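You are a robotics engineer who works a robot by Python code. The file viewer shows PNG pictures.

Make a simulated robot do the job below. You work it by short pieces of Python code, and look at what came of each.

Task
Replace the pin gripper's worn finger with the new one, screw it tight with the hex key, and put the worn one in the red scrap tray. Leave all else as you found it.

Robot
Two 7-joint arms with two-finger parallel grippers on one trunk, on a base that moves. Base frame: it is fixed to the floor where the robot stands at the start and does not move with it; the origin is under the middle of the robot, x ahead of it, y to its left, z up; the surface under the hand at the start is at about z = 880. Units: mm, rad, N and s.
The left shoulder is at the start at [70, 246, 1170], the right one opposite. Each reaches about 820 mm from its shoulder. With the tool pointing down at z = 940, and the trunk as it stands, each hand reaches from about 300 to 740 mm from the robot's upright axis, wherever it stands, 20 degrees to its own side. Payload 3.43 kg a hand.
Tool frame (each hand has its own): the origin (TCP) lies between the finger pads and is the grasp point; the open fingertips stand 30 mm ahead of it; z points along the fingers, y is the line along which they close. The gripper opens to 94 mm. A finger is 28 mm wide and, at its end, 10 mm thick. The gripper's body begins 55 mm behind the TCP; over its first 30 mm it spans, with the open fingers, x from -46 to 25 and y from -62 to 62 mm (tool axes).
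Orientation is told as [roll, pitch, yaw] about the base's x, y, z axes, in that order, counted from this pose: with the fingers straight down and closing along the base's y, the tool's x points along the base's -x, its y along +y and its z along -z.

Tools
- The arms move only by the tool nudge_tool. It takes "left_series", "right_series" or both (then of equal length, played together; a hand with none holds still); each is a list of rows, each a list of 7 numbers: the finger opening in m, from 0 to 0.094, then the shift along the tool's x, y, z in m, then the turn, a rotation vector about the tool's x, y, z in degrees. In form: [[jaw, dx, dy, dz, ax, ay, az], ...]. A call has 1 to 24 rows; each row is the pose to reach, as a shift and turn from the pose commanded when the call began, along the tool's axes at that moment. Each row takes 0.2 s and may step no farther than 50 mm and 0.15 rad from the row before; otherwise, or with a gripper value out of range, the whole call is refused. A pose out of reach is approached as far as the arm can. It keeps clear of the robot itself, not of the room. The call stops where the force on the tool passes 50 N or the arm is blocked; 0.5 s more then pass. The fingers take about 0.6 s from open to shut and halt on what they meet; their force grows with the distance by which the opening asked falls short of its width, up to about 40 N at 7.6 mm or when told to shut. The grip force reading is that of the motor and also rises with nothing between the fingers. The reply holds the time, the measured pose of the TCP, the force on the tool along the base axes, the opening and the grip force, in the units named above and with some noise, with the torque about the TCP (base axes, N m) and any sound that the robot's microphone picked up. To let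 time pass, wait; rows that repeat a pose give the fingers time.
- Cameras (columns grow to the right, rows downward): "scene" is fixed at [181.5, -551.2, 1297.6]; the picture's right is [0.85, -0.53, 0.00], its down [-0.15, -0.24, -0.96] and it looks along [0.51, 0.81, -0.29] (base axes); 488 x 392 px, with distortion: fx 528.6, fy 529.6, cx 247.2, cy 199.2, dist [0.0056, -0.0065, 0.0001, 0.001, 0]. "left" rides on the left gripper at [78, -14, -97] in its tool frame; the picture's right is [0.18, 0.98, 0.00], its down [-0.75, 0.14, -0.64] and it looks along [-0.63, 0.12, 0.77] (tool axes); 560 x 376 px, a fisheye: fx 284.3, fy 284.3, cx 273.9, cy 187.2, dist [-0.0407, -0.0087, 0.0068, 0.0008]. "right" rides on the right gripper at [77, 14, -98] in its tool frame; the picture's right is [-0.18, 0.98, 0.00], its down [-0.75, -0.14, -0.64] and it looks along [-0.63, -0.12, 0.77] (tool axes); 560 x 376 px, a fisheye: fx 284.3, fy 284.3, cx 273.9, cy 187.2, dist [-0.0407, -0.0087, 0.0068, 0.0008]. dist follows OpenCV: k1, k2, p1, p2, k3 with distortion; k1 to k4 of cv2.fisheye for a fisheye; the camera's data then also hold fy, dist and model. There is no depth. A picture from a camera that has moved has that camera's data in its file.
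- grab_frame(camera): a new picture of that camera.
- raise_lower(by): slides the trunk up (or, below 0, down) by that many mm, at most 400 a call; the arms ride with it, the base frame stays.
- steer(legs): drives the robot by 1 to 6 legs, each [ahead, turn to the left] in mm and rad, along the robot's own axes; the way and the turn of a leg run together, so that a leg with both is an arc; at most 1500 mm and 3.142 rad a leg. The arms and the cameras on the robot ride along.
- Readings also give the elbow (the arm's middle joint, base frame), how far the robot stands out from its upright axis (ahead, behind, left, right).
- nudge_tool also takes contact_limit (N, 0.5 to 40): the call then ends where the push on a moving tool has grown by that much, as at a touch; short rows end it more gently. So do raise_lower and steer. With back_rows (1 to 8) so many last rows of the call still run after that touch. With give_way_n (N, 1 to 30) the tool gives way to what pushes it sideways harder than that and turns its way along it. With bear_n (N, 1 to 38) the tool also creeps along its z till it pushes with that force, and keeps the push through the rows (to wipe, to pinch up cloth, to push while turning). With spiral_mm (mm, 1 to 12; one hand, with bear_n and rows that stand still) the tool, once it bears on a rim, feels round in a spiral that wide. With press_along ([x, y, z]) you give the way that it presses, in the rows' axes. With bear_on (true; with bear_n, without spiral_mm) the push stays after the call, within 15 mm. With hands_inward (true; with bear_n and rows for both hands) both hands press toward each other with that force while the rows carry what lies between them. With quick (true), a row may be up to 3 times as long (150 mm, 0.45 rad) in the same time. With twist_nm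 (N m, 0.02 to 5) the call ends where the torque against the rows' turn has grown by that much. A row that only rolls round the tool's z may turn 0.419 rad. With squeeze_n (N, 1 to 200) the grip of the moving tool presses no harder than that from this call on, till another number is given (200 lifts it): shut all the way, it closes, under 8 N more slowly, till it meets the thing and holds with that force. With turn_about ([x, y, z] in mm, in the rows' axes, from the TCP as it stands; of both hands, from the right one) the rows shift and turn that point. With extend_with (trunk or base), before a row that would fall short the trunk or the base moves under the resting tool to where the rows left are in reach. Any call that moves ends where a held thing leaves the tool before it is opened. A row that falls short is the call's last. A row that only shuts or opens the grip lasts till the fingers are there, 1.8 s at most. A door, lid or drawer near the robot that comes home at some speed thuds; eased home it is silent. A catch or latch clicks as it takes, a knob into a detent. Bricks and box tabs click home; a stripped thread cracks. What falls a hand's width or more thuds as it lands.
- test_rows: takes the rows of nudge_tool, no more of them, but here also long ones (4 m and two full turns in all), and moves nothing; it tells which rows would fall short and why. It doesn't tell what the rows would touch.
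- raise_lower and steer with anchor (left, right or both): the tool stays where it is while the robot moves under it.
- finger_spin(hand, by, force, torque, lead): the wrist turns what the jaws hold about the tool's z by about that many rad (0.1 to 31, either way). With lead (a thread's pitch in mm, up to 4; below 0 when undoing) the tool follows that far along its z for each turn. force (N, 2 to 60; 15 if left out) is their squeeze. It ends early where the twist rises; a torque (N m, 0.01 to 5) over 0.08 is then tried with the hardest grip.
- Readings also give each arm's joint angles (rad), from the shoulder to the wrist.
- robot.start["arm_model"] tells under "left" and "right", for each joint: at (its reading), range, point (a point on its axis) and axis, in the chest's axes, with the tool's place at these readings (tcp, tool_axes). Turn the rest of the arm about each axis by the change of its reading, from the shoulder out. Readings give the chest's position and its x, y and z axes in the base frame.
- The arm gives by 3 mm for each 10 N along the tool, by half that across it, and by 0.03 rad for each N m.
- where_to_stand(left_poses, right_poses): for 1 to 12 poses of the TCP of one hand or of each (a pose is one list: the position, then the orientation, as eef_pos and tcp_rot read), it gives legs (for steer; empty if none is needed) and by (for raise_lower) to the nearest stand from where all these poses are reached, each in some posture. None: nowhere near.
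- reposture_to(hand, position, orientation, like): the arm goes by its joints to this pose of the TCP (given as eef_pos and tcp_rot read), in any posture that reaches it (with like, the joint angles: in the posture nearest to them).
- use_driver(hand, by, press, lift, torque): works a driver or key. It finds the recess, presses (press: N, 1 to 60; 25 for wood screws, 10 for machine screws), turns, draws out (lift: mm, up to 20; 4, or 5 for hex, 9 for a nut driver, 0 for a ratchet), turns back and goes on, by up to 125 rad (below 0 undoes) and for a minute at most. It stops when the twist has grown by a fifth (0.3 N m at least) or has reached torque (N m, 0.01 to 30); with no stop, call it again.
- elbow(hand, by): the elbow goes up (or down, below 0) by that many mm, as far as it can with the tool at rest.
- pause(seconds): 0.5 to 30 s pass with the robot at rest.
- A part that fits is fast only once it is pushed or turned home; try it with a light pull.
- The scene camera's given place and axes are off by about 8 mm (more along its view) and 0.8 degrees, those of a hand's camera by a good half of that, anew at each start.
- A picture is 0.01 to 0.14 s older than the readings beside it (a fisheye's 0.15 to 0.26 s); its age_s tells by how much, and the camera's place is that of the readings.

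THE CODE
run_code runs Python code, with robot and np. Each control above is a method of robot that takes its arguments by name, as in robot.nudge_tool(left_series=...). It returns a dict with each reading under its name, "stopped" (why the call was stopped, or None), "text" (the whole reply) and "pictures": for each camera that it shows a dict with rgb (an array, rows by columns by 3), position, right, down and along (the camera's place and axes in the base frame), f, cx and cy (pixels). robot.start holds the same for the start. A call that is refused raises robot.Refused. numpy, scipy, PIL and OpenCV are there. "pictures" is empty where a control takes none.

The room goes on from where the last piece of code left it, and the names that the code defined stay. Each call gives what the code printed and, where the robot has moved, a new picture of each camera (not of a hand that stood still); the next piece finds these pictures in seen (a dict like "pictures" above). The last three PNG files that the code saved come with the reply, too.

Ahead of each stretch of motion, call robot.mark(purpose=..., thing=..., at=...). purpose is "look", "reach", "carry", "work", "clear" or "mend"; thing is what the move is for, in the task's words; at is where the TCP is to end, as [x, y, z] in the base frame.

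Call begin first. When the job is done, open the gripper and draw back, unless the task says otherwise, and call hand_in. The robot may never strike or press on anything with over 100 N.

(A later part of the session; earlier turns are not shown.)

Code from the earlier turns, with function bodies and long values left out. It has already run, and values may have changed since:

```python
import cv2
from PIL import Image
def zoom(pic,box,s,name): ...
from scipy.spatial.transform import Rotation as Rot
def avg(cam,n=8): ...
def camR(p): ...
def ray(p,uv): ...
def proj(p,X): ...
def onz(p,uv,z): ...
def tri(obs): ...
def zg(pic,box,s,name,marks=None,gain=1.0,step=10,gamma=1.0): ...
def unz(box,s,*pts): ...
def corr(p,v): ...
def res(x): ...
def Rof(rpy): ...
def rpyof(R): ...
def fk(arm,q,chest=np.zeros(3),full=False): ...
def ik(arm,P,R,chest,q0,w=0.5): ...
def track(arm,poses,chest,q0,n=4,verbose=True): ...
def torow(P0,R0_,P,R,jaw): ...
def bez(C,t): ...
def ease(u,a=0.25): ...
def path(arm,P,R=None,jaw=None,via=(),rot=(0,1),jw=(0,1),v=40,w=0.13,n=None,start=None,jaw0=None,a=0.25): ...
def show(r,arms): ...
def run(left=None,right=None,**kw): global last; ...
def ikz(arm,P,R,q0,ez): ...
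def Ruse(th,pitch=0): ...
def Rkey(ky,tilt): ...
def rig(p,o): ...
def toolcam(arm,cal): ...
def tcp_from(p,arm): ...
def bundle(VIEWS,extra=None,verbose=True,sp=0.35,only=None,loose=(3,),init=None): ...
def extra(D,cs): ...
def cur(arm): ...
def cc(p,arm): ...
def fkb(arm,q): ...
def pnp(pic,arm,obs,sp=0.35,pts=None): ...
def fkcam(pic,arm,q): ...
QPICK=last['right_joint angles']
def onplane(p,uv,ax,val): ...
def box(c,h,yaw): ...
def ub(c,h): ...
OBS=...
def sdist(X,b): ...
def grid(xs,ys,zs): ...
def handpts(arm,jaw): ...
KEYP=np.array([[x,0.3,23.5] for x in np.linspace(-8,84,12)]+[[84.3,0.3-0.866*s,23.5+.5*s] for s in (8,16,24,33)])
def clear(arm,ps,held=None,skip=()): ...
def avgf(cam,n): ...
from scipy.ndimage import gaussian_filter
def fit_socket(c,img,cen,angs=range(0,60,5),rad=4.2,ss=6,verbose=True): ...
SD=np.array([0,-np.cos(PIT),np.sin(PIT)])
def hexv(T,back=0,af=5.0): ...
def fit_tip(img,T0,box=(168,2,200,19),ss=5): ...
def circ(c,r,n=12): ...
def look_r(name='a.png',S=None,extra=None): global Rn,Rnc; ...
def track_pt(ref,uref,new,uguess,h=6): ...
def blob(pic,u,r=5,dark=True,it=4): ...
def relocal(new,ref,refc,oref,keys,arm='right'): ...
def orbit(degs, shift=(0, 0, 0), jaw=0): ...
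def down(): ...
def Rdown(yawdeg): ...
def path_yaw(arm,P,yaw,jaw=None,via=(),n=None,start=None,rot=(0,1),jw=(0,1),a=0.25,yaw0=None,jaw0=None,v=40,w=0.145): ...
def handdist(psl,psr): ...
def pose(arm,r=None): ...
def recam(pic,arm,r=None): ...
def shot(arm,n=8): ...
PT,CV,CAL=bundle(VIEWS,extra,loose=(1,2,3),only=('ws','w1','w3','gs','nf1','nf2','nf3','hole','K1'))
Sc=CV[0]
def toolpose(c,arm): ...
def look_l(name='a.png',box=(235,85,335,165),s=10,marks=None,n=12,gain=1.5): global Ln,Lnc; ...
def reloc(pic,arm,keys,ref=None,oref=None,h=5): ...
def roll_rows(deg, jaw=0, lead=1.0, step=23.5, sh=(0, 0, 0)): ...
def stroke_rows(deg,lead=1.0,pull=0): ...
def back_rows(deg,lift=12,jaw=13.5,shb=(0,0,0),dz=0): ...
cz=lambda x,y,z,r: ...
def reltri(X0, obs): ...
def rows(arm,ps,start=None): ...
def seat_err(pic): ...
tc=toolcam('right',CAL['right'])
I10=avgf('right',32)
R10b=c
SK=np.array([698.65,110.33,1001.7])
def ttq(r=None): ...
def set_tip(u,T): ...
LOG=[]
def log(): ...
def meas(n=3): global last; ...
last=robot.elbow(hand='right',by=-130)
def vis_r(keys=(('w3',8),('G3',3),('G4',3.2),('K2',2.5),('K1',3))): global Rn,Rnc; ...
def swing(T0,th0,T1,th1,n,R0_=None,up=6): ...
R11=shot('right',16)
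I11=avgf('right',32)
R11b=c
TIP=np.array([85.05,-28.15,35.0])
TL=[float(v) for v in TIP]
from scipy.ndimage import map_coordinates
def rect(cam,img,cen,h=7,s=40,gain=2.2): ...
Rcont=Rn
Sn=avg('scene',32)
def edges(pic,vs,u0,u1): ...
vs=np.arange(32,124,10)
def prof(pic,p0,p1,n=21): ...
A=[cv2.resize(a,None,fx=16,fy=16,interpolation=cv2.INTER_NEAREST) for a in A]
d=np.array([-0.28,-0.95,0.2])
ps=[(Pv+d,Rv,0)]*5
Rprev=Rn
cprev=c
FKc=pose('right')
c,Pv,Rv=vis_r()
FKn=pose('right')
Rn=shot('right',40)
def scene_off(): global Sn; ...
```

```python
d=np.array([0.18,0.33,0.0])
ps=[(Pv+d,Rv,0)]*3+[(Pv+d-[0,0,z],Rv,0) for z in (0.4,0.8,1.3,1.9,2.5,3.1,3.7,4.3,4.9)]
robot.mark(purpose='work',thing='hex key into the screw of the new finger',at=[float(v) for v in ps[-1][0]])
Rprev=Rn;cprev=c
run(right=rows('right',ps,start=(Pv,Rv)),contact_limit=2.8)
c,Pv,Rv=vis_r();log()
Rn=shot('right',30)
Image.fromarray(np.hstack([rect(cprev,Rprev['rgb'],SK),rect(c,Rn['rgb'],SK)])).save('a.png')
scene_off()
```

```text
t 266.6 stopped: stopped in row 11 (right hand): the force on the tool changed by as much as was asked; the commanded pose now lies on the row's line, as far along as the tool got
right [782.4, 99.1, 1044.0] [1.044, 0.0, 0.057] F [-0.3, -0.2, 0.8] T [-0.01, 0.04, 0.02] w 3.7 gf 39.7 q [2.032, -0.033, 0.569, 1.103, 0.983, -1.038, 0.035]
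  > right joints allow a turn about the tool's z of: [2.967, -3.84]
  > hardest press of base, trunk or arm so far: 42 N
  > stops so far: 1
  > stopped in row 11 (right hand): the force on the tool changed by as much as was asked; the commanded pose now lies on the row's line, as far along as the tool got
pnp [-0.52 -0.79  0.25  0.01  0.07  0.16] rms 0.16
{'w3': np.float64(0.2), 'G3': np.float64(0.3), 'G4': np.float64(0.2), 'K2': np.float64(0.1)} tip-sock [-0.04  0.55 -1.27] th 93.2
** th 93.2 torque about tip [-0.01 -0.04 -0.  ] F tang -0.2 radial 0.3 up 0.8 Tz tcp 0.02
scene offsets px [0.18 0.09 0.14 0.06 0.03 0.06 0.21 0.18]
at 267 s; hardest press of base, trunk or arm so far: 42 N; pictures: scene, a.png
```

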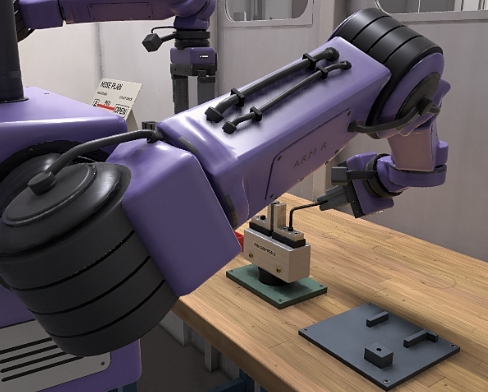

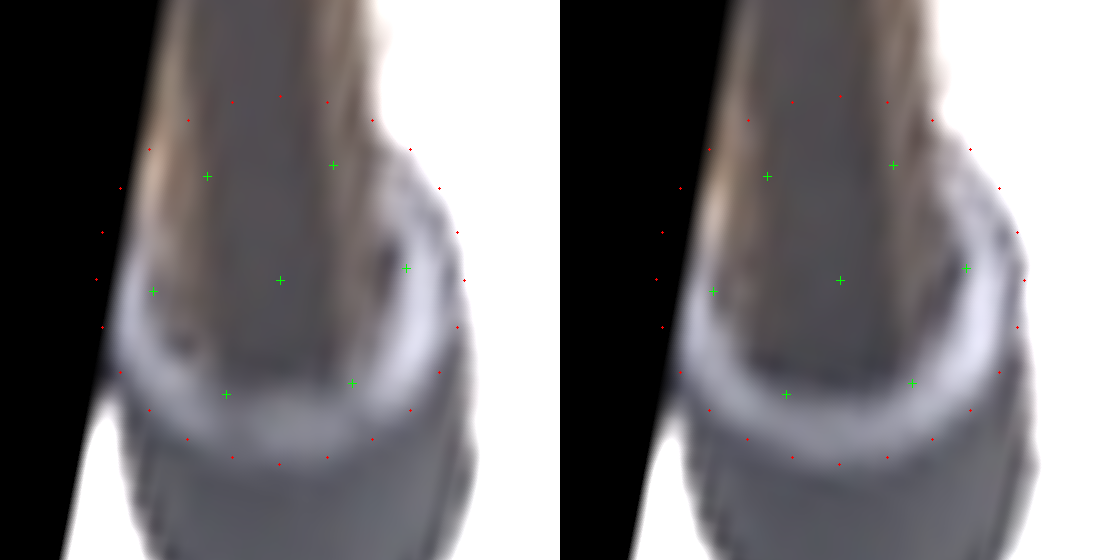

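```python
print(I11.shape,I11.dtype)
for rad in (3.4,3.9):
    o=fit_socket(R11b,I11,SK,angs=range(20,66,4),rad=rad);print(o)
def rect2(cam,img,cen,h=6,s=45,lo=5,hi=60):
    g=(np.arange(2*h*s)+.5)/s-h
    X,Y=np.meshgrid(cen[0]+g,cen[1]-g)
    U=proj(cam,np.c_[X.ravel(),Y.ravel(),np.full(X.size,cen[2])]).reshape(len(g),len(g),2).astype(np.float32)
    im=cv2.remap(np.asarray(img,np.float32).mean(2),U[...,0],U[...,1],cv2.INTER_LANCZOS4)
    return np.clip((im-lo)/(hi-lo)*255,0,255).astype(np.uint8)
Image.fromarray(np.hstack([rect2(R11b,I11,SK),rect2(R10b,I10,SK)])).save('a.png')
```

```text
(376, 560, 3) float64
20 4.34 [698.59 110.14   5.93   3.42   0.56]
24 4.05 [698.57 110.2    5.97   3.48   0.53]
28 3.82 [698.58 110.23   5.89   3.49   0.51]
32 3.71 [698.55 110.24   5.74   3.36   0.48]
36 3.68 [698.56 110.24   5.67   3.33   0.46]
40 3.72 [698.56 110.19   5.61   3.24   0.46]
44 3.87 [698.56 110.12   5.6    3.16   0.5 ]
48 3.96 [698.63 110.05   5.52   3.07   0.58]
52 4.13 [698.66 109.99   5.49   2.99   0.64]
56 4.32 [698.67 109.98   5.47   2.96   0.65]
60 4.49 [698.67 109.97   5.47   2.95   0.67]
64 4.61 [698.68 109.98   5.57   3.04   0.69]
(np.float64(3.6799175298651785), 36, array([698.56, 110.24,   5.67,   3.33,   0.46]))
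20 4.17 [698.6  110.25   5.95   3.54   0.54]
24 3.86 [698.6  110.27   5.93   3.54   0.52]
28 3.68 [698.6  110.28   5.91   3.54   0.51]
32 3.61 [698.59 110.28   5.84   3.49   0.51]
36 3.67 [698.59 110.27   5.8    3.47   0.5 ]
40 3.82 [698.59 110.24   5.76   3.41   0.51]
44 4.05 [698.59 110.19   5.73   3.35   0.52]
48 4.31 [698.58 110.13   5.71   3.26   0.56]
52 4.55 [698.58 110.1    5.69   3.2    0.6 ]
56 4.76 [698.57 110.08   5.68   3.14   0.64]
60 4.90 [698.53 110.03   5.7    3.04   0.69]
64 4.97 [698.52 110.05   5.71   3.06   0.69]
(np.float64(3.614291870026411), 32, array([698.59, 110.28,   5.84,   3.49,   0.51]))
at 267 s; hardest press of base, trunk or arm so far: 42 N; pictures: a.png
```

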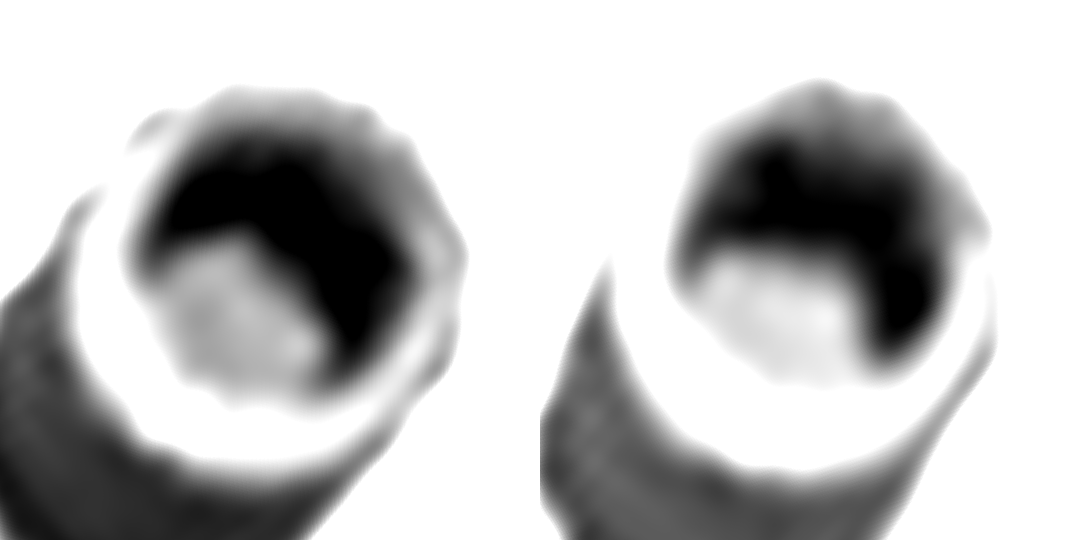

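```python
def orb2(steps):
    Pm,Rm=pose('right');up=Rm.T@np.array([0,0,1.])
    return [[0.0]+[float(v) for v in Rm.T@np.array(s,float)/1000]+[float(v) for v in up*a] for a,s in steps]
st=[(1.5,(0.2,0,-0.6)),(3,(0.3,0,-1.0)),(4.5,(0.3,0,-1.2)),(6,(0.3,0,-1.4)),(7.5,(0.3,0,-1.6)),(9,(0.3,0,-1.8)),(8,(0.3,0,-2.2)),(7,(0.3,0,-2.8)),(6,(0.3,0,-3.4)),(6,(0.3,0,-4.0)),(6,(0.3,0,-4.5))]
rr=orb2(st)
print(robot.test_rows(right_series=rr,turn_about=TL)['text'] if 0 else '')
Rprev=Rn;cprev=c
run(right=rr,turn_about=TL,contact_limit=3.5)
c,Pv,Rv=vis_r();log()
Rn=shot('right',30)
Image.fromarray(np.hstack([rect(cprev,Rprev['rgb'],SK),rect(c,Rn['rgb'],SK)])).save('a.png')
scene_off()
```

```text
t 269.4 stopped: stopped in row 11 (right hand): the force on the tool changed by as much as was asked; the commanded pose now lies on the row's line, as far along as the tool got
right [784.6, 108.3, 1039.9] [1.043, 0.002, 0.157] F [0.1, 0.4, 0.8] T [-0.01, 0.07, 0.0] w 3.7 gf 39.8 q [1.951, -0.079, 0.583, 0.944, 0.96, -1.197, 0.112]
  > right joints allow a turn about the tool's z of: [2.967, -3.84]
  > hardest press of base, trunk or arm so far: 42 N
  > stops so far: 1
  > stopped in row 11 (right hand): the force on the tool changed by as much as was asked; the commanded pose now lies on the row's line, as far along as the tool got
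pnp [-0.37 -0.4   0.05  0.02  0.03  0.  ] rms 0.04
{'w3': np.float64(0.0), 'G3': np.float64(0.1)} tip-sock [-0.06  0.08 -3.75] th 99.1
** th 99.1 torque about tip [-0.03  0.    0.03] F tang 0.4 radial -0.2 up 0.8 Tz tcp 0.0
scene offsets px [0.41 0.17 0.13 0.1  0.02 0.06 0.17 0.2 ]
at 269 s; hardest press of base, trunk or arm so far: 42 N; pictures: scene, right, a.png
```

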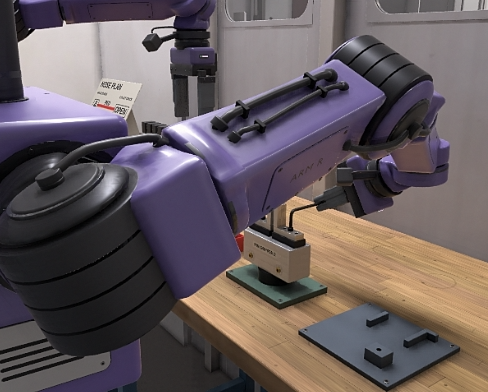

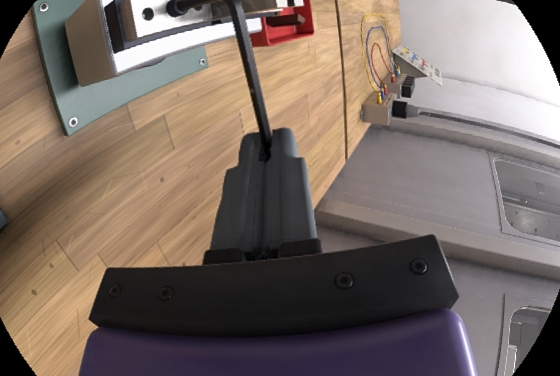

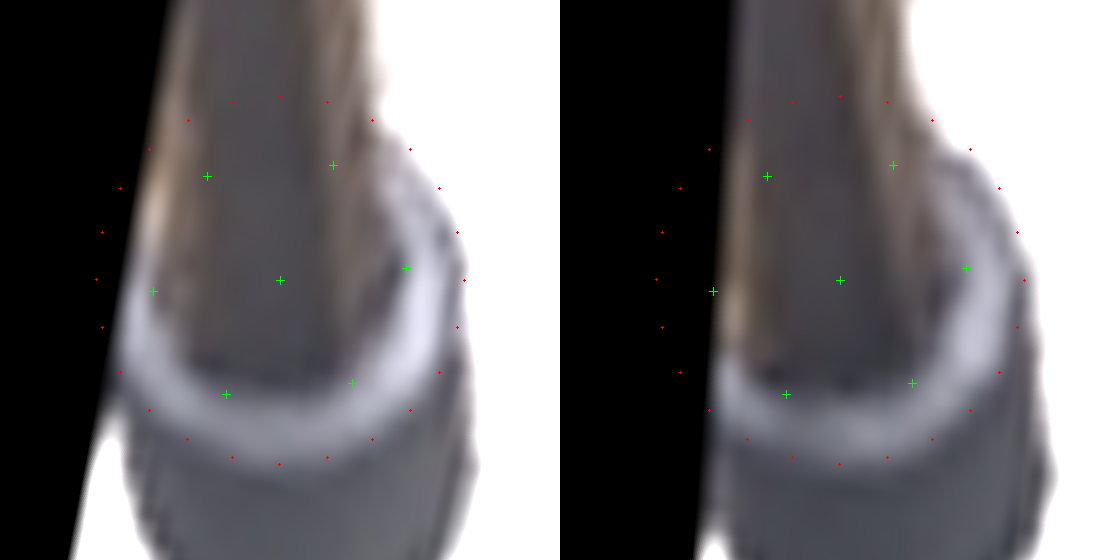

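```python
LOG.clear()
Pm,Rm=pose('right')
def endpt(deg):
    Pm,Rm=pose('right');T=Pm+Rm@TIP;return [float(v) for v in T+Rot.from_euler('z',deg,degrees=True).apply(Pm-T)]
robot.mark(purpose='work',thing='screw the new finger tight with the hex key',at=endpt(-35))
run(right=orbit(np.linspace(0,-35,9)[1:],shift=(0,0,-0.7)),turn_about=TL,contact_limit=8)
log();meas(2)
c,Pv,Rv=vis_r()
print(last['right_elbow'],[k for k in last if 'sound' in k or 'hear' in k])
```

```text
t 272.1 stopped: None
right [769.4, 62.0, 1040.4] [1.049, -0.012, -0.448] F [1.5, 5.3, 2.5] T [0.02, -0.36, 0.01] w 3.8 gf 40.1 q [2.15, 0.274, 0.749, 1.667, 1.119, -0.182, -0.517]
  > right joints allow a turn about the tool's z of: [3.665, -4.712]
  > hardest press of base, trunk or arm so far: 42 N
  > stops so far: 1
** th 64.0 torque about tip [-0.34 -0.47  0.45] F tang 5.4 radial 0.9 up 2.5 Tz tcp 0.01
** mean: th 63.9 tip torque z 0.433 roll 0.10 pitch -0.43 | F tang 6.0 radial 0.7 up 1.0 | Tz tcp -0.06
pnp [ 0.38  0.82  2.34 -0.06  0.03  0.13] rms 0.09
{'w3': np.float64(0.2), 'G3': np.float64(0.1), 'G4': np.float64(0.1), 'K2': np.float64(0.1)} tip-sock [ 2.12  3.14 -4.92] th 63.8
[511.8, -304.3, 1309.5] []
at 273 s; hardest press of base, trunk or arm so far: 42 N; pictures: scene, right, a.png
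```

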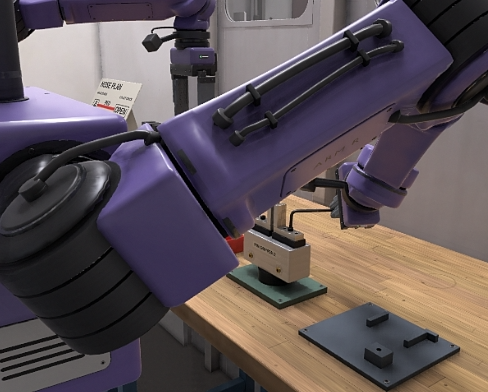

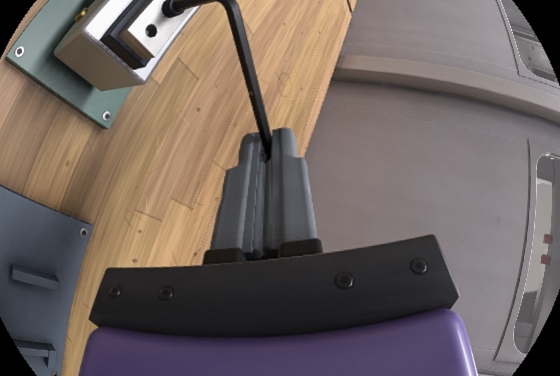

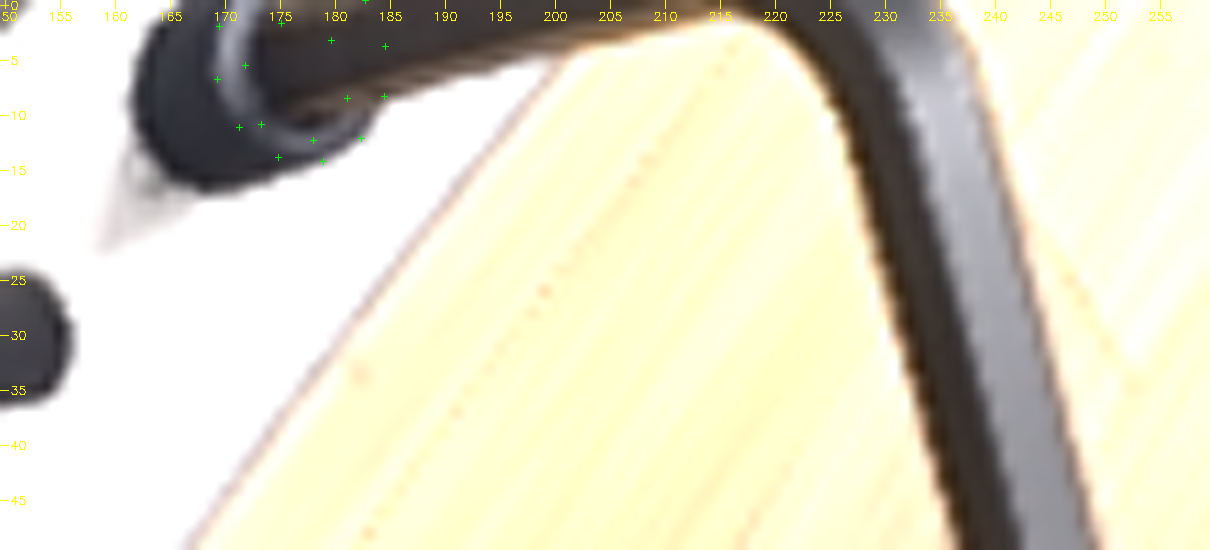

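```python
robot.mark(purpose='work',thing='screw the new finger tight with the hex key',at=endpt(-35))
run(right=orbit(np.linspace(0,-35,9)[1:]),turn_about=TL,contact_limit=9)
log();meas(2)
c,Pv,Rv=vis_r()
print(last['right_elbow'],'FK tip',pose('right')[0]+pose('right')[1]@TIP-SK)
zg(Rn,(160,0,290,170),6,'b.png',gamma=0.7,gain=1.5,step=10,marks=proj(tc,KEYP))
```

```text
t 275.8 stopped: None
right [729.8, 30.9, 1040.1] [1.049, -0.017, -1.051] F [4.5, 4.6, 1.6] T [-0.15, -0.33, 0.32] w 3.8 gf 40.5 q [1.805, 0.524, 1.241, 2.039, 0.255, 1.056, -0.354]
  > right joints allow a turn about the tool's z of: [4.887, -3.316]
  > hardest press of base, trunk or arm so far: 42 N
  > stops so far: 1
** th 29.2 torque about tip [-0.48 -0.18  0.81] F tang 6.2 radial 1.7 up 1.6 Tz tcp 0.32
** mean: th 29.2 tip torque z 0.859 roll 0.14 pitch -0.50 | F tang 6.8 radial 1.1 up 2.2 | Tz tcp 0.30
pnp [ 1.14 -1.48  1.54  0.   -0.04  0.18] rms 0.14
{'w3': np.float64(0.2), 'G3': np.float64(0.1), 'G4': np.float64(0.2), 'K2': np.float64(0.2), 'K1': np.float64(0.2)} tip-sock [ 4.07  1.5  -4.54] th 29.2
[520.5, -370.3, 1223.4] FK tip [ 1.85  0.17 -4.62]
at 277 s; hardest press of base, trunk or arm so far: 42 N; pictures: scene, right, a.png, b.png
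```

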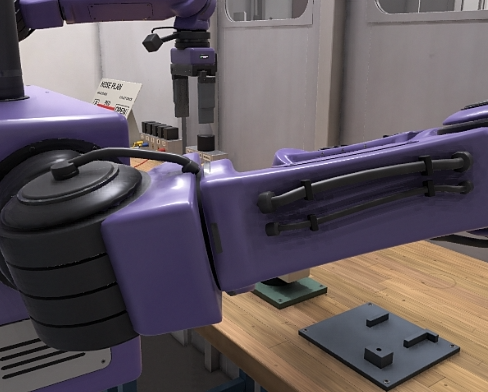

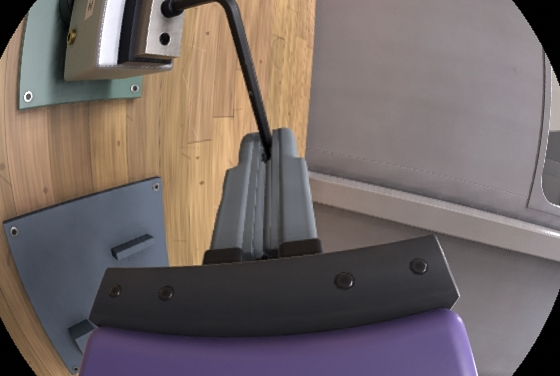

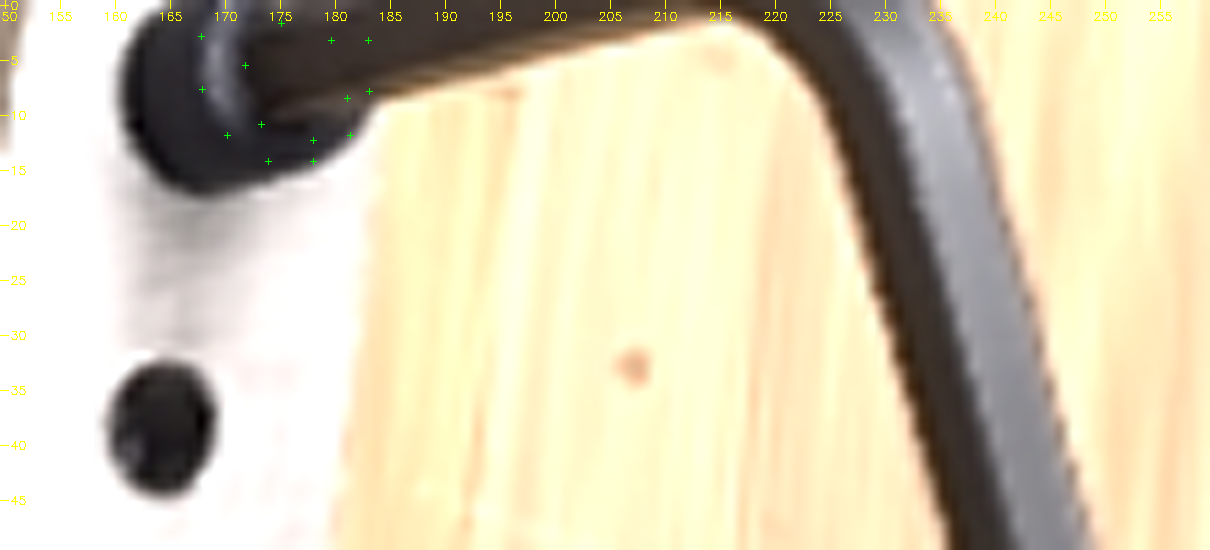

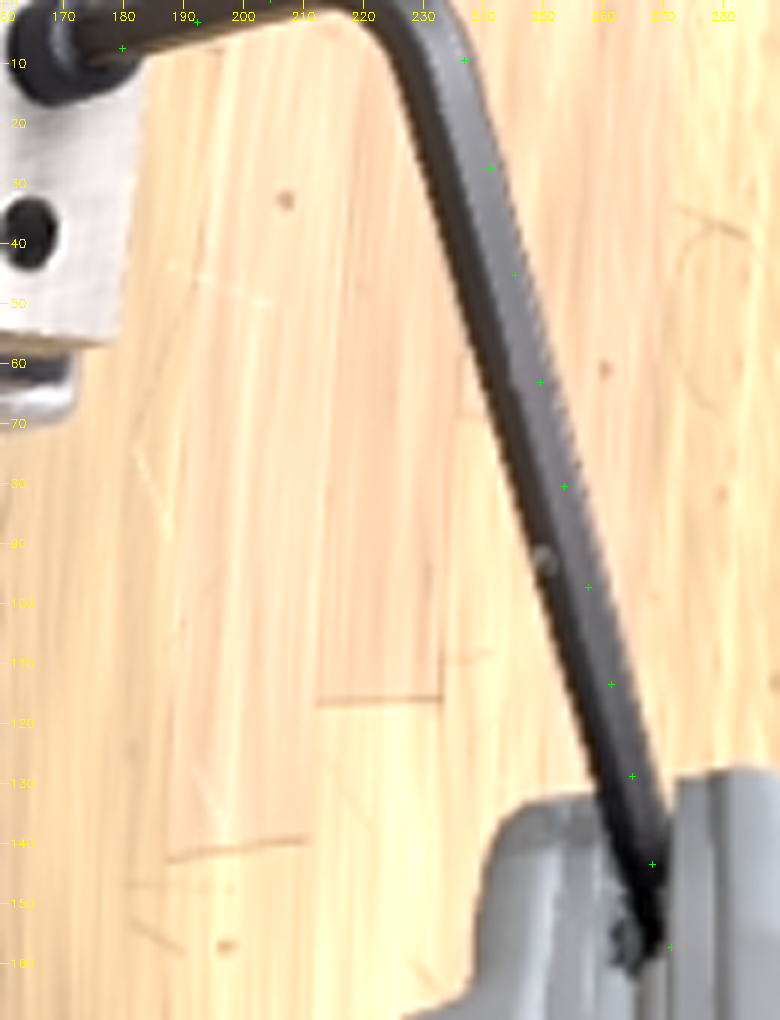

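```python
robot.mark(purpose='work',thing='screw the new finger tight with the hex key',at=endpt(-18))
run(right=orbit(np.linspace(0,-18,7)[1:]),turn_about=TL,contact_limit=6)
log();meas(2)
c,Pv,Rv=vis_r()
print(last['right_elbow'],'FK tip',pose('right')[0]+pose('right')[1]@TIP-SK)
zg(Rn,(160,0,290,170),6,'b.png',gamma=0.7,gain=1.5,step=10,marks=proj(tc,KEYP))
```

```text
t 277.9 stopped: stopped in row 3 (right hand): the force on the tool changed by as much as was asked; the commanded pose now lies on the row's line, as far along as the tool got
right [729.1, 30.7, 1040.4] [1.056, -0.035, -1.082] F [3.5, 4.5, -0.3] T [-0.21, -0.32, 0.14] w 3.8 gf 40.4 q [1.817, 0.501, 1.229, 2.04, 0.225, 1.112, -0.337]
  > right joints allow a turn about the tool's z of: [4.887, -3.142]
  > hardest press of base, trunk or arm so far: 42 N
  > stops so far: 1
  > stopped in row 3 (right hand): the force on the tool changed by as much as was asked; the commanded pose now lies on the row's line, as far along as the tool got
** th 26.8 torque about tip [-0.39 -0.16  0.54] F tang 5.2 radial 2.3 up -0.3 Tz tcp 0.14
** mean: th 26.9 tip torque z 0.551 roll 0.07 pitch -0.33 | F tang 5.7 radial 2.8 up -1.3 | Tz tcp 0.11
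pnp [ 0.71 -1.53  0.52  0.03 -0.04  0.19] rms 0.13
{'w3': np.float64(0.2), 'G3': np.float64(0.2), 'G4': np.float64(0.3), 'K2': np.float64(0.2), 'K1': np.float64(0.1)} tip-sock [ 6.29  1.99 -5.55] th 26.9
[522.0, -361.9, 1230.6] FK tip [ 5.12  0.37 -5.75]
at 279 s; hardest press of base, trunk or arm so far: 42 N; pictures: scene, a.png, b.png
```

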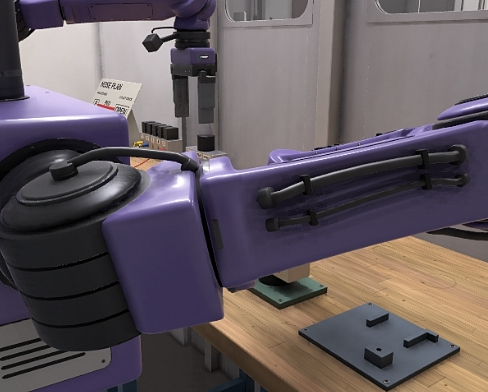

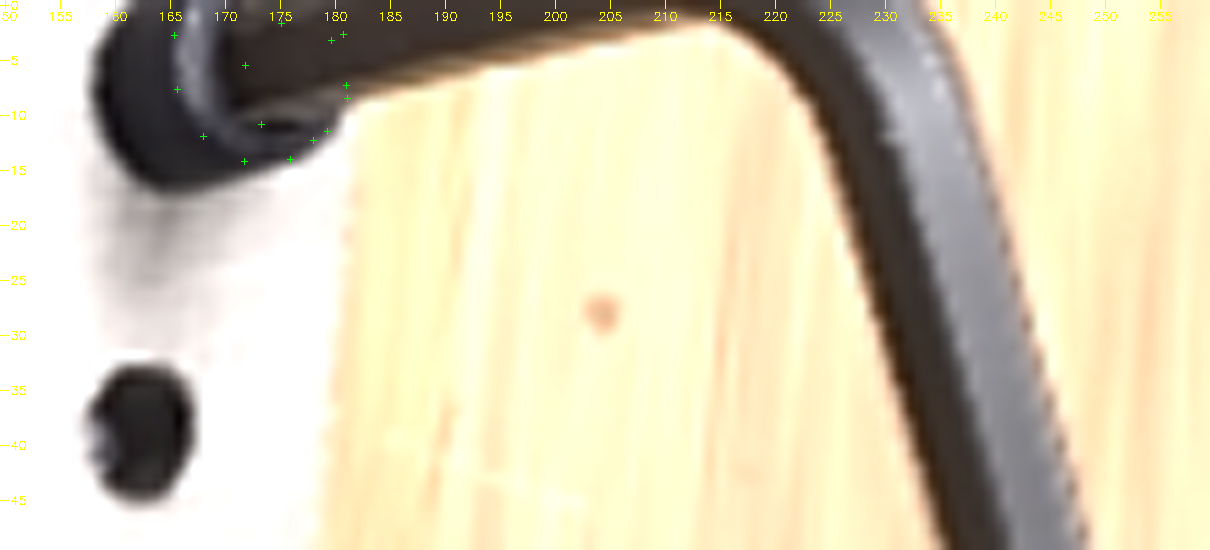

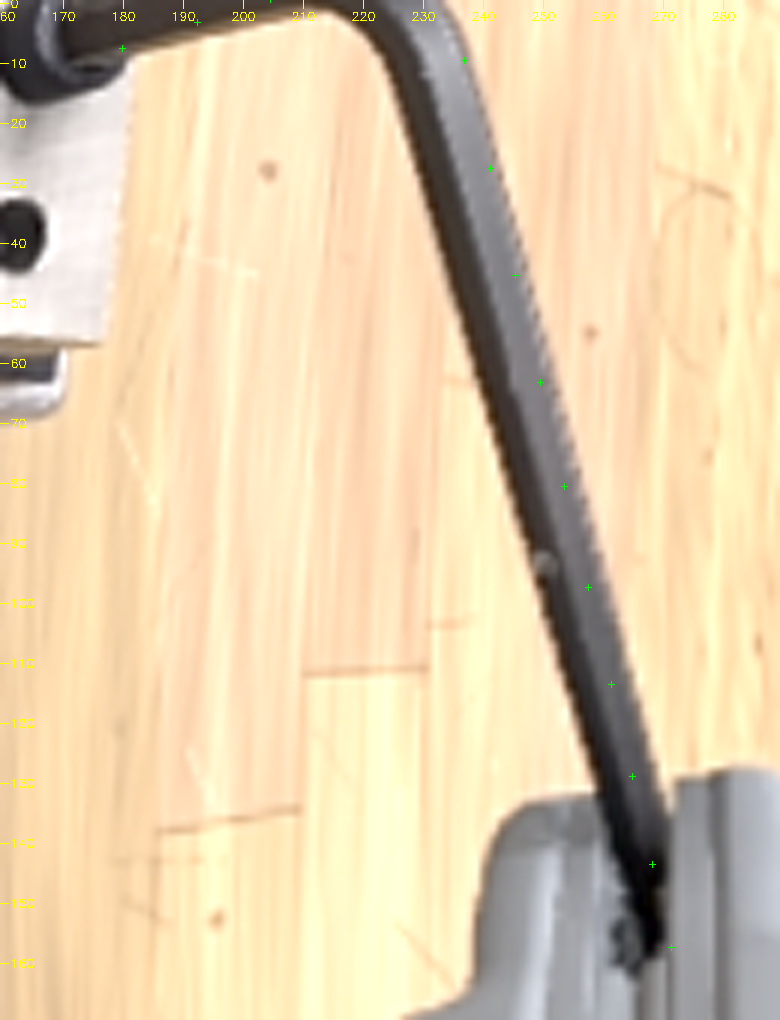

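```python
st=[(1.5,(0,0,0.3)),(3,(0,0,1.0)),(3.5,(0,0,3)),(3.5,(0,0,6)),(3.5,(0,0,10)),(3.5,(0,0,15)),(3.5,(0,0,19)),(3.5,(0,0,20)),(3.5,(0,0,20))]
robot.mark(purpose='clear',thing='hex key out of the screw',at=[float(v) for v in np.array(endpt(3.5))+[0,0,20]])
run(right=orb2(st),turn_about=TL,contact_limit=10)
log()
c,Pv,Rv=vis_r()
Rn=shot('right',32)
zg(Rn,(150,0,290,170),6,'b.png',gamma=0.7,gain=1.5,step=10,marks=proj(tc,KEYP))
print([l for l in last['text'].split('\n') if 'sound' in l or 'hear' in l])
```

```text
t 280.8 stopped: None
right [731.2, 29.8, 1061.7] [1.053, -0.024, -1.026] F [0.2, 0.0, -0.2] T [-0.03, -0.01, 0.03] w 3.7 gf 40.2 q [1.852, 0.532, 1.253, 2.033, 0.335, 1.018, -0.391]
  > right joints allow a turn about the tool's z of: [4.887, -3.665]
  > hardest press of base, trunk or arm so far: 42 N
  > stops so far: 1
** th 30.4 torque about tip [-0.01  0.    0.05] F tang 0.2 radial -0.1 up -0.2 Tz tcp 0.03
pnp [-2.48 -0.81  0.88  0.04 -0.06  0.14] rms 0.13
{'w3': np.float64(0.2), 'G3': np.float64(0.2), 'G4': np.float64(0.3), 'K2': np.float64(0.1)} tip-sock [ 4.16  0.93 15.16] th 30.4
[]
at 281 s; hardest press of base, trunk or arm so far: 42 N; pictures: scene, right, a.png, b.png
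```

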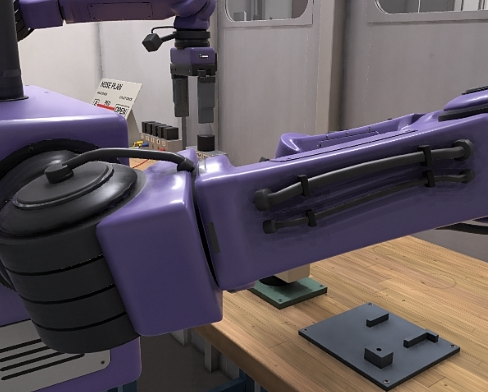

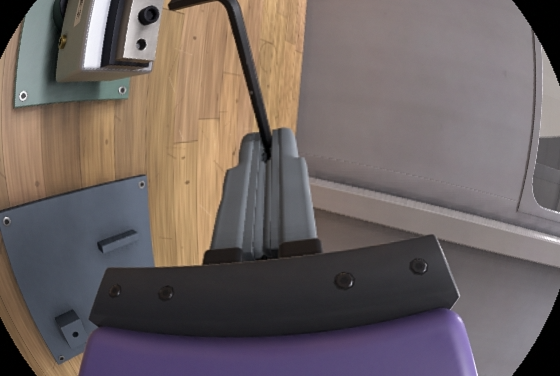

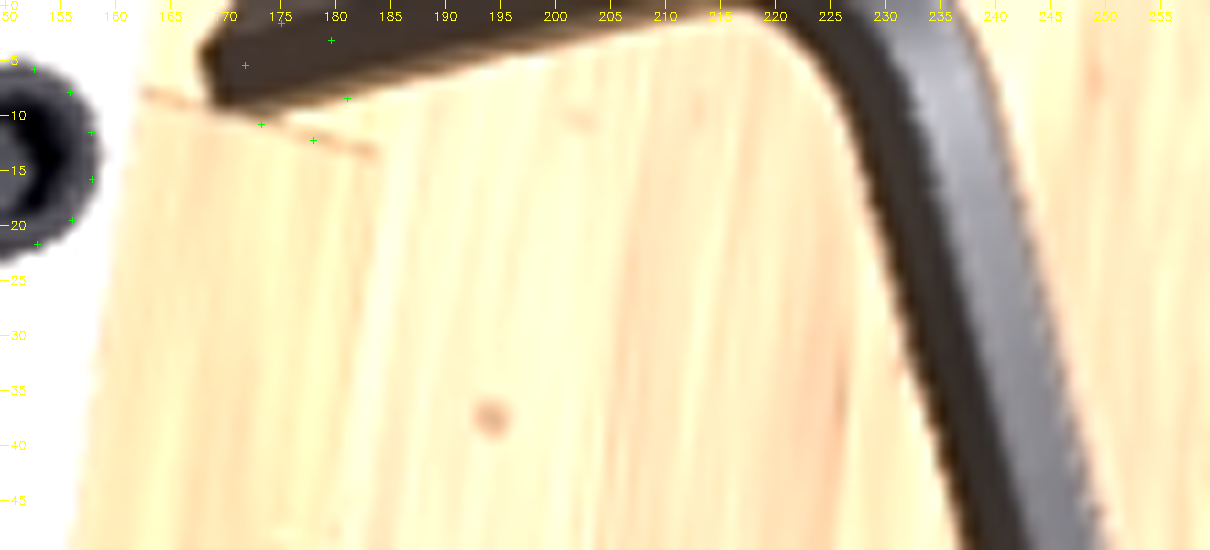

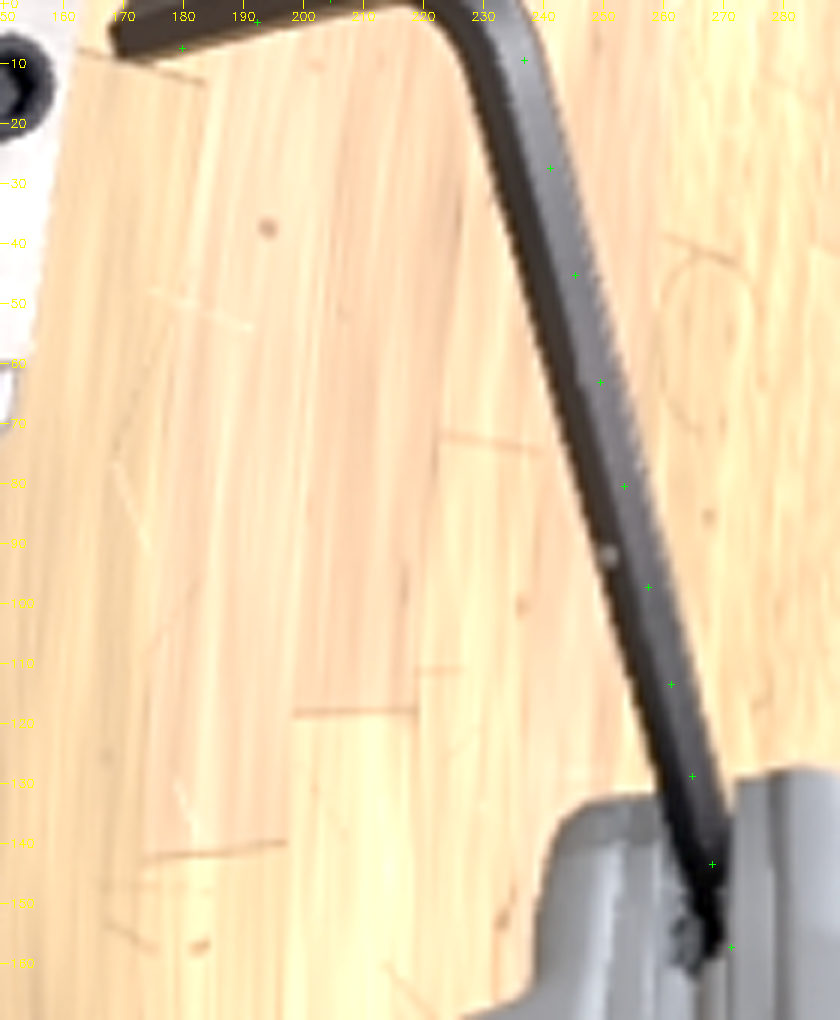

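```python
Ln=shot('left',24);Lnc=cc(Ln,'left')
def keym(al,be,dz=0,dx=0,n=12):
    Rk=Rot.from_rotvec([0,np.radians(al),0]).as_matrix()@Rot.from_rotvec([np.radians(be),0,0]).as_matrix()
    G=np.array([3+dx,0.3,23.5+dz]);E=G+Rk@[-11,0,0];B=G+Rk@[81.2,0,0];T=B+Rk@SD*32.6
    return E,B,T,Rk
for al in (0,3.5,7,9):
    E,B,T,Rk=keym(al,0);print(al,T,proj(tc,T),proj(tc,np.array([E+(B-E)*s for s in (0.3,0.6,0.9)])).ravel())
def centre(pic,vs):
    I=pic['rgb'].astype(float).mean(2);out=[]
    for v in vs:
        uc=234+(v-12)*0.275
        us=np.arange(uc-12,uc+12,.05);p=map_coordinates(I,[np.full_like(us,v),us],order=1)
        l=p[:30].mean();r=p[-30:].mean();h=len(us)//2
        il=np.where(p<(l+p.min())/2)[0][0];m=np.median(p[il+130:il+170]);ir=np.where(p<(r+m)/2)[0][-1]
        out.append((us[il],us[ir]))
    return np.array(out)
vs=np.arange(20,125,12)
e1=centre(R11,vs);e2=centre(Rn,vs);print(np.c_[vs,e1,e1.mean(1),e2,e2.mean(1)])
E,B,T,Rk=keym(7.5,0)
K=np.array([E+(B-E)*s for s in np.linspace(0.3,1,8)]+[B+(T-B)*s for s in (0.33,0.66,1)])
zg(Ln,(35,75,105,150),12,'a.png',gamma=0.8,gain=1.4,step=5,marks=np.r_[proj(Lnc,Pv+K@Rv.T),proj(Lnc,np.array([SK,PT['w3']]))])
zg(Rn,(130,0,180,40),20,'b.png',gamma=0.8,gain=1.7,step=5,marks=proj(tc,hexv(T)))
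```

```text
0 [ 84.2  -27.93  39.8 ] [180.5    7.64] [263.83 124.32 251.16  69.94 237.25  10.93]
3.5 [ 85.04 -27.93  34.81] [176.81   6.82] [263.77 125.35 250.71  71.79 235.92  11.88]
7 [ 85.58 -27.93  29.78] [172.98   6.54] [263.74 126.49 250.33  74.06 234.66  13.52]
9 [ 85.75 -27.93  26.9 ] [170.74   6.66] [263.73 127.21 250.15  75.56 233.96  14.79]
[[ 20.   231.45 245.3  238.38 229.2  243.1  236.15]
 [ 32.   234.1  247.75 240.93 231.9  245.9  238.9 ]
 [ 44.   237.35 250.5  243.93 235.65 248.75 242.2 ]
 [ 56.   240.2  253.4  246.8  238.65 251.55 245.1 ]
 [ 68.   243.05 255.8  249.43 241.75 255.15 248.45]
 [ 80.   246.2  258.7  252.45 245.25 257.25 251.25]
 [ 92.   249.4  261.4  255.4  248.5  260.6  254.55]
 [104.   252.25 264.   258.13 251.4  263.6  257.5 ]
 [116.   255.   266.55 260.78 254.9  266.3  260.6 ]]
at 281 s; hardest press of base, trunk or arm so far: 42 N; pictures: a.png, b.png
```

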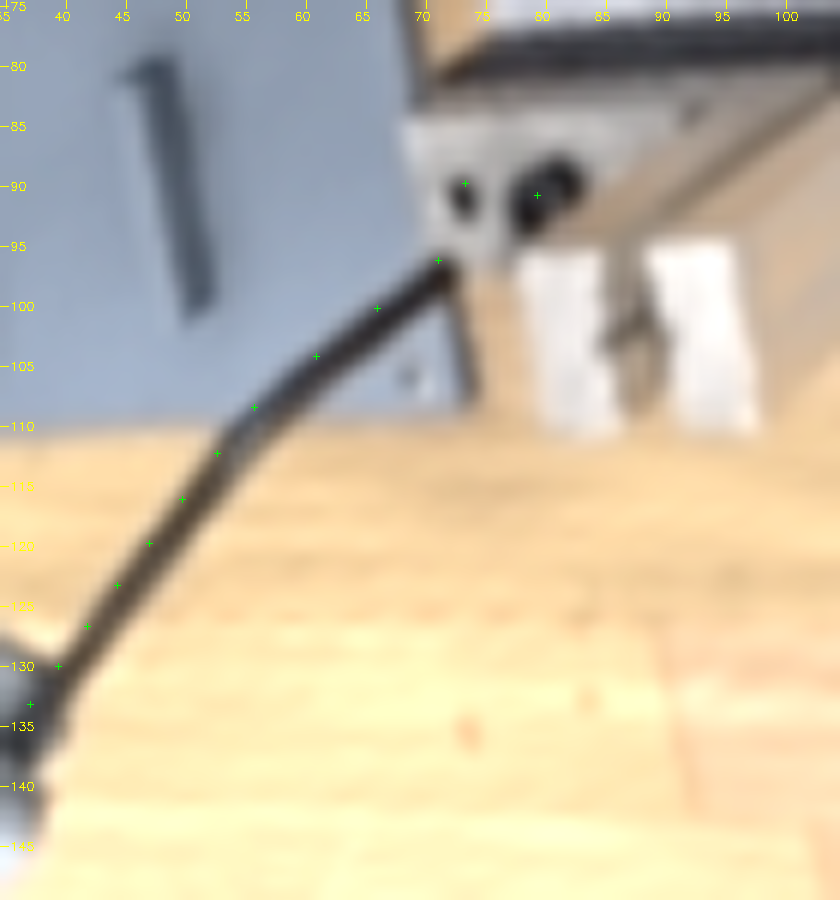

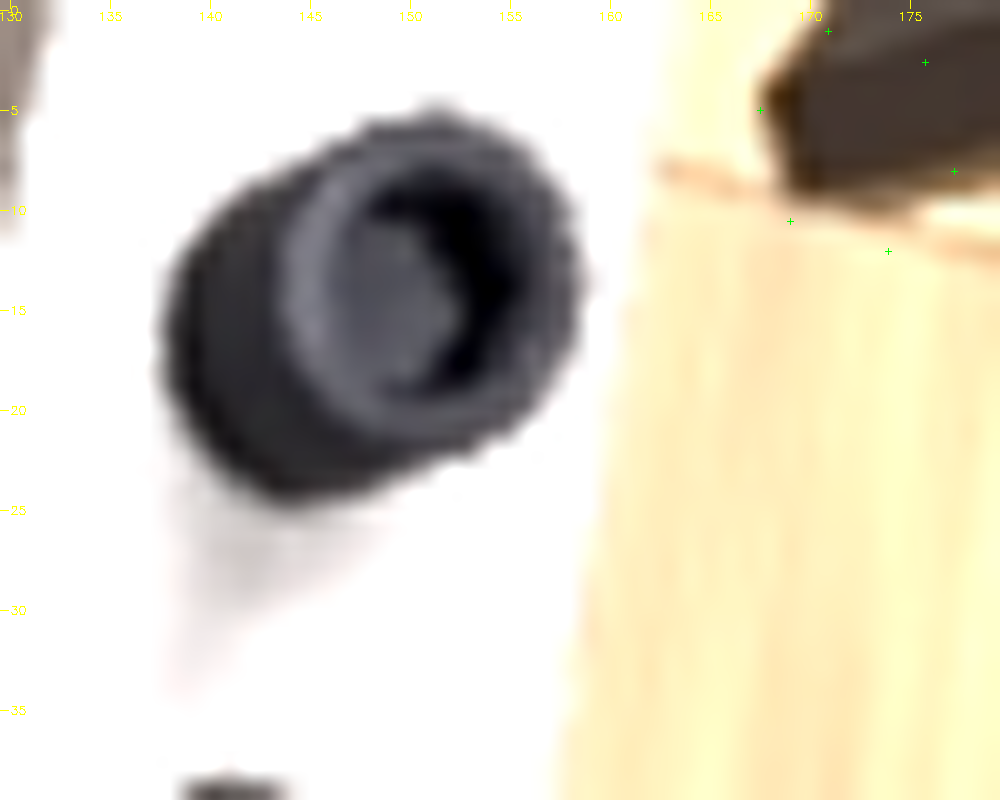

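```python
S0p=robot.start['pictures']['scene']
Sn=avg('scene',24)
box=(335,290,460,375)
zg(S0p,box,8,'a.png',gamma=0.8,gain=1.5,step=10)
zg(Sn,box,8,'b.png',gamma=0.8,gain=1.5,step=10)
for k in ['R0','R1','R2','R3','R4','R5','R6','R7']:
    v=globals()[k]
    if isinstance(v,dict): print(k,np.round(v['position'],1),np.round(v['along'],2))
print({k:np.round(v,1).tolist() for k,v in PT.items()})
print({k:v for k,v in OBS.items()})
print(QPICK)
```

```text
R0 [ 484.6 -185.7 1265.9] [ 0.63 -0.12 -0.77]
R1 [ 680.2 -188.8 1265.4] [ 0.63 -0.12 -0.77]
R2 [ 648.8 -127.8 1039.3] [ 0.45  0.66 -0.6 ]
R3 [ 654.6 -115.6 1010.8] [ 0.47  0.64 -0.61]
R4 [ 660.4 -117.3 1001.3] [ 0.47  0.64 -0.6 ]
R5 [ 660.4 -117.1 1001.4] [ 0.47  0.64 -0.6 ]
R6 [ 598.6   60.2 1129.3] [ 0.84 -0.24 -0.49]
R7 [ 616.3   61.  1111.7] [ 0.82 -0.29 -0.49]
{'G1': [645.7, 217.7, 893.3], 'G2': [739.2, 222.7, 893.3], 'G3': [747.4, 79.8, 893.3], 'G4': [653.7, 74.5, 893.3], 'K1': [633.9, -18.0, 889.5], 'K2': [777.3, -9.6, 889.5], 'K3': [786.3, -163.1, 889.5], 'K4': [643.0, -171.4, 889.5], 'bl': [668.7, 187.8, 930.2], 'br': [673.0, 107.0, 930.7], 'gs': [694.1, 186.6, 1000.8], 'hole': [667.9, -132.9, 906.5], 'kshort': [767.0, -123.7, 904.1], 'ktip': [731.2, -31.6, 902.8], 'nf1': [670.9, -67.6, 898.2], 'nf2': [685.4, -61.6, 898.3], 'nf3': [700.0, -55.6, 898.3], 'nfa': [710.9, -61.7, 898.2], 'nfb': [703.5, -43.4, 898.1], 'r1a': [722.1, -63.3, 899.5], 'r1b': [765.6, -60.4, 899.5], 'r3a': [770.7, -145.3, 899.5], 'w1': [698.2, 125.9, 996.3], 'w3': [699.6, 95.0, 996.3], 'ws': [698.8, 110.5, 1001.7], 'w2': [698.8, 110.5, 996.2], 'BTL': [722.9, 87.0, 977.5], 'BTR': [678.4, 83.9, 977.5]}
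{'body': (array([696.55, 148.24, 930.  ]), array([27., 66., 48.]), array([[ 1.  , -0.05,  0.  ],
       [ 0.05,  1.  ,  0.  ],
       [ 0.  ,  0.  ,  1.  ]])), 'jaws': (array([696.66, 148.44, 982.  ]), array([13. , 64. , 10.7]), array([[ 1.  , -0.05,  0.  ],
       [ 0.05,  1.  ,  0.  ],
       [ 0.  ,  0.  ,  1.  ]])), 'upr': (array([ 696.17,  156.92, 1016.  ]), array([10.5,  5.5, 20.6]), array([[ 1.  , -0.05,  0.  ],
       [ 0.05,  1.  ,  0.  ],
       [ 0.  ,  0.  ,  1.  ]])), 'plate': (array([710., -90., 880.]), array([81. , 86. ,  9.5]), array([[ 1.  , -0.05,  0.  ],
       [ 0.05,  1.  ,  0.  ],
       [ 0.  ,  0.  ,  1.  ]])), 'table': (array([900.,   0., 860.]), array([410., 700.,  23.]), array([[1., 0., 0.],
       [0., 1., 0.],
       [0., 0., 1.]])), 'block': (array([ 668., -133.,  897.]), array([13. , 16. ,  9.5]), array([[ 1.  , -0.05,  0.  ],
       [ 0.05,  1.  ,  0.  ],
       [ 0.  ,  0.  ,  1.  ]])), 'tray': (array([685., 380., 897.]), array([53., 73., 16.]), array([[ 1.  , -0.05,  0.  ],
       [ 0.05,  1.  ,  0.  ],
       [ 0.  ,  0.  ,  1.  ]])), 'gfoot': (array([694.48, 186.37, 997.  ]), array([10.5, 25. ,  5. ]), array([[ 1.  , -0.05,  0.  ],
       [ 0.05,  1.  ,  0.  ],
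       [ 0.  ,  0.  ,  1.  ]])), 'worn': (array([701.24, 369.82, 910.  ]), array([10., 10., 25.]), array([[ 0.94,  0.34,  0.  ],
       [-0.34,  0.94, -0.  ],
       [-0.  ,  0.  ,  1.  ]])), 'nfoot': (array([698.85, 110.5 , 992.  ]), array([10. , 25. ,  4.3]), array([[ 1.  , -0.05,  0.  ],
       [ 0.05,  1.  ,  0.  ],
       [ 0.  ,  0.  ,  1.  ]])), 'nupr': (array([ 697.12,  140.45, 1016.  ]), array([10. ,  5.2, 20.6]), array([[ 1.  , -0.05,  0.  ],
       [ 0.05,  1.  ,  0.  ],
       [ 0.  ,  0.  ,  1.  ]]))}
[2.365, -0.173, 0.494, 1.848, -1.433, -0.487, 0.384]
at 281 s; hardest press of base, trunk or arm so far: 42 N; pictures: a.png, b.png
```

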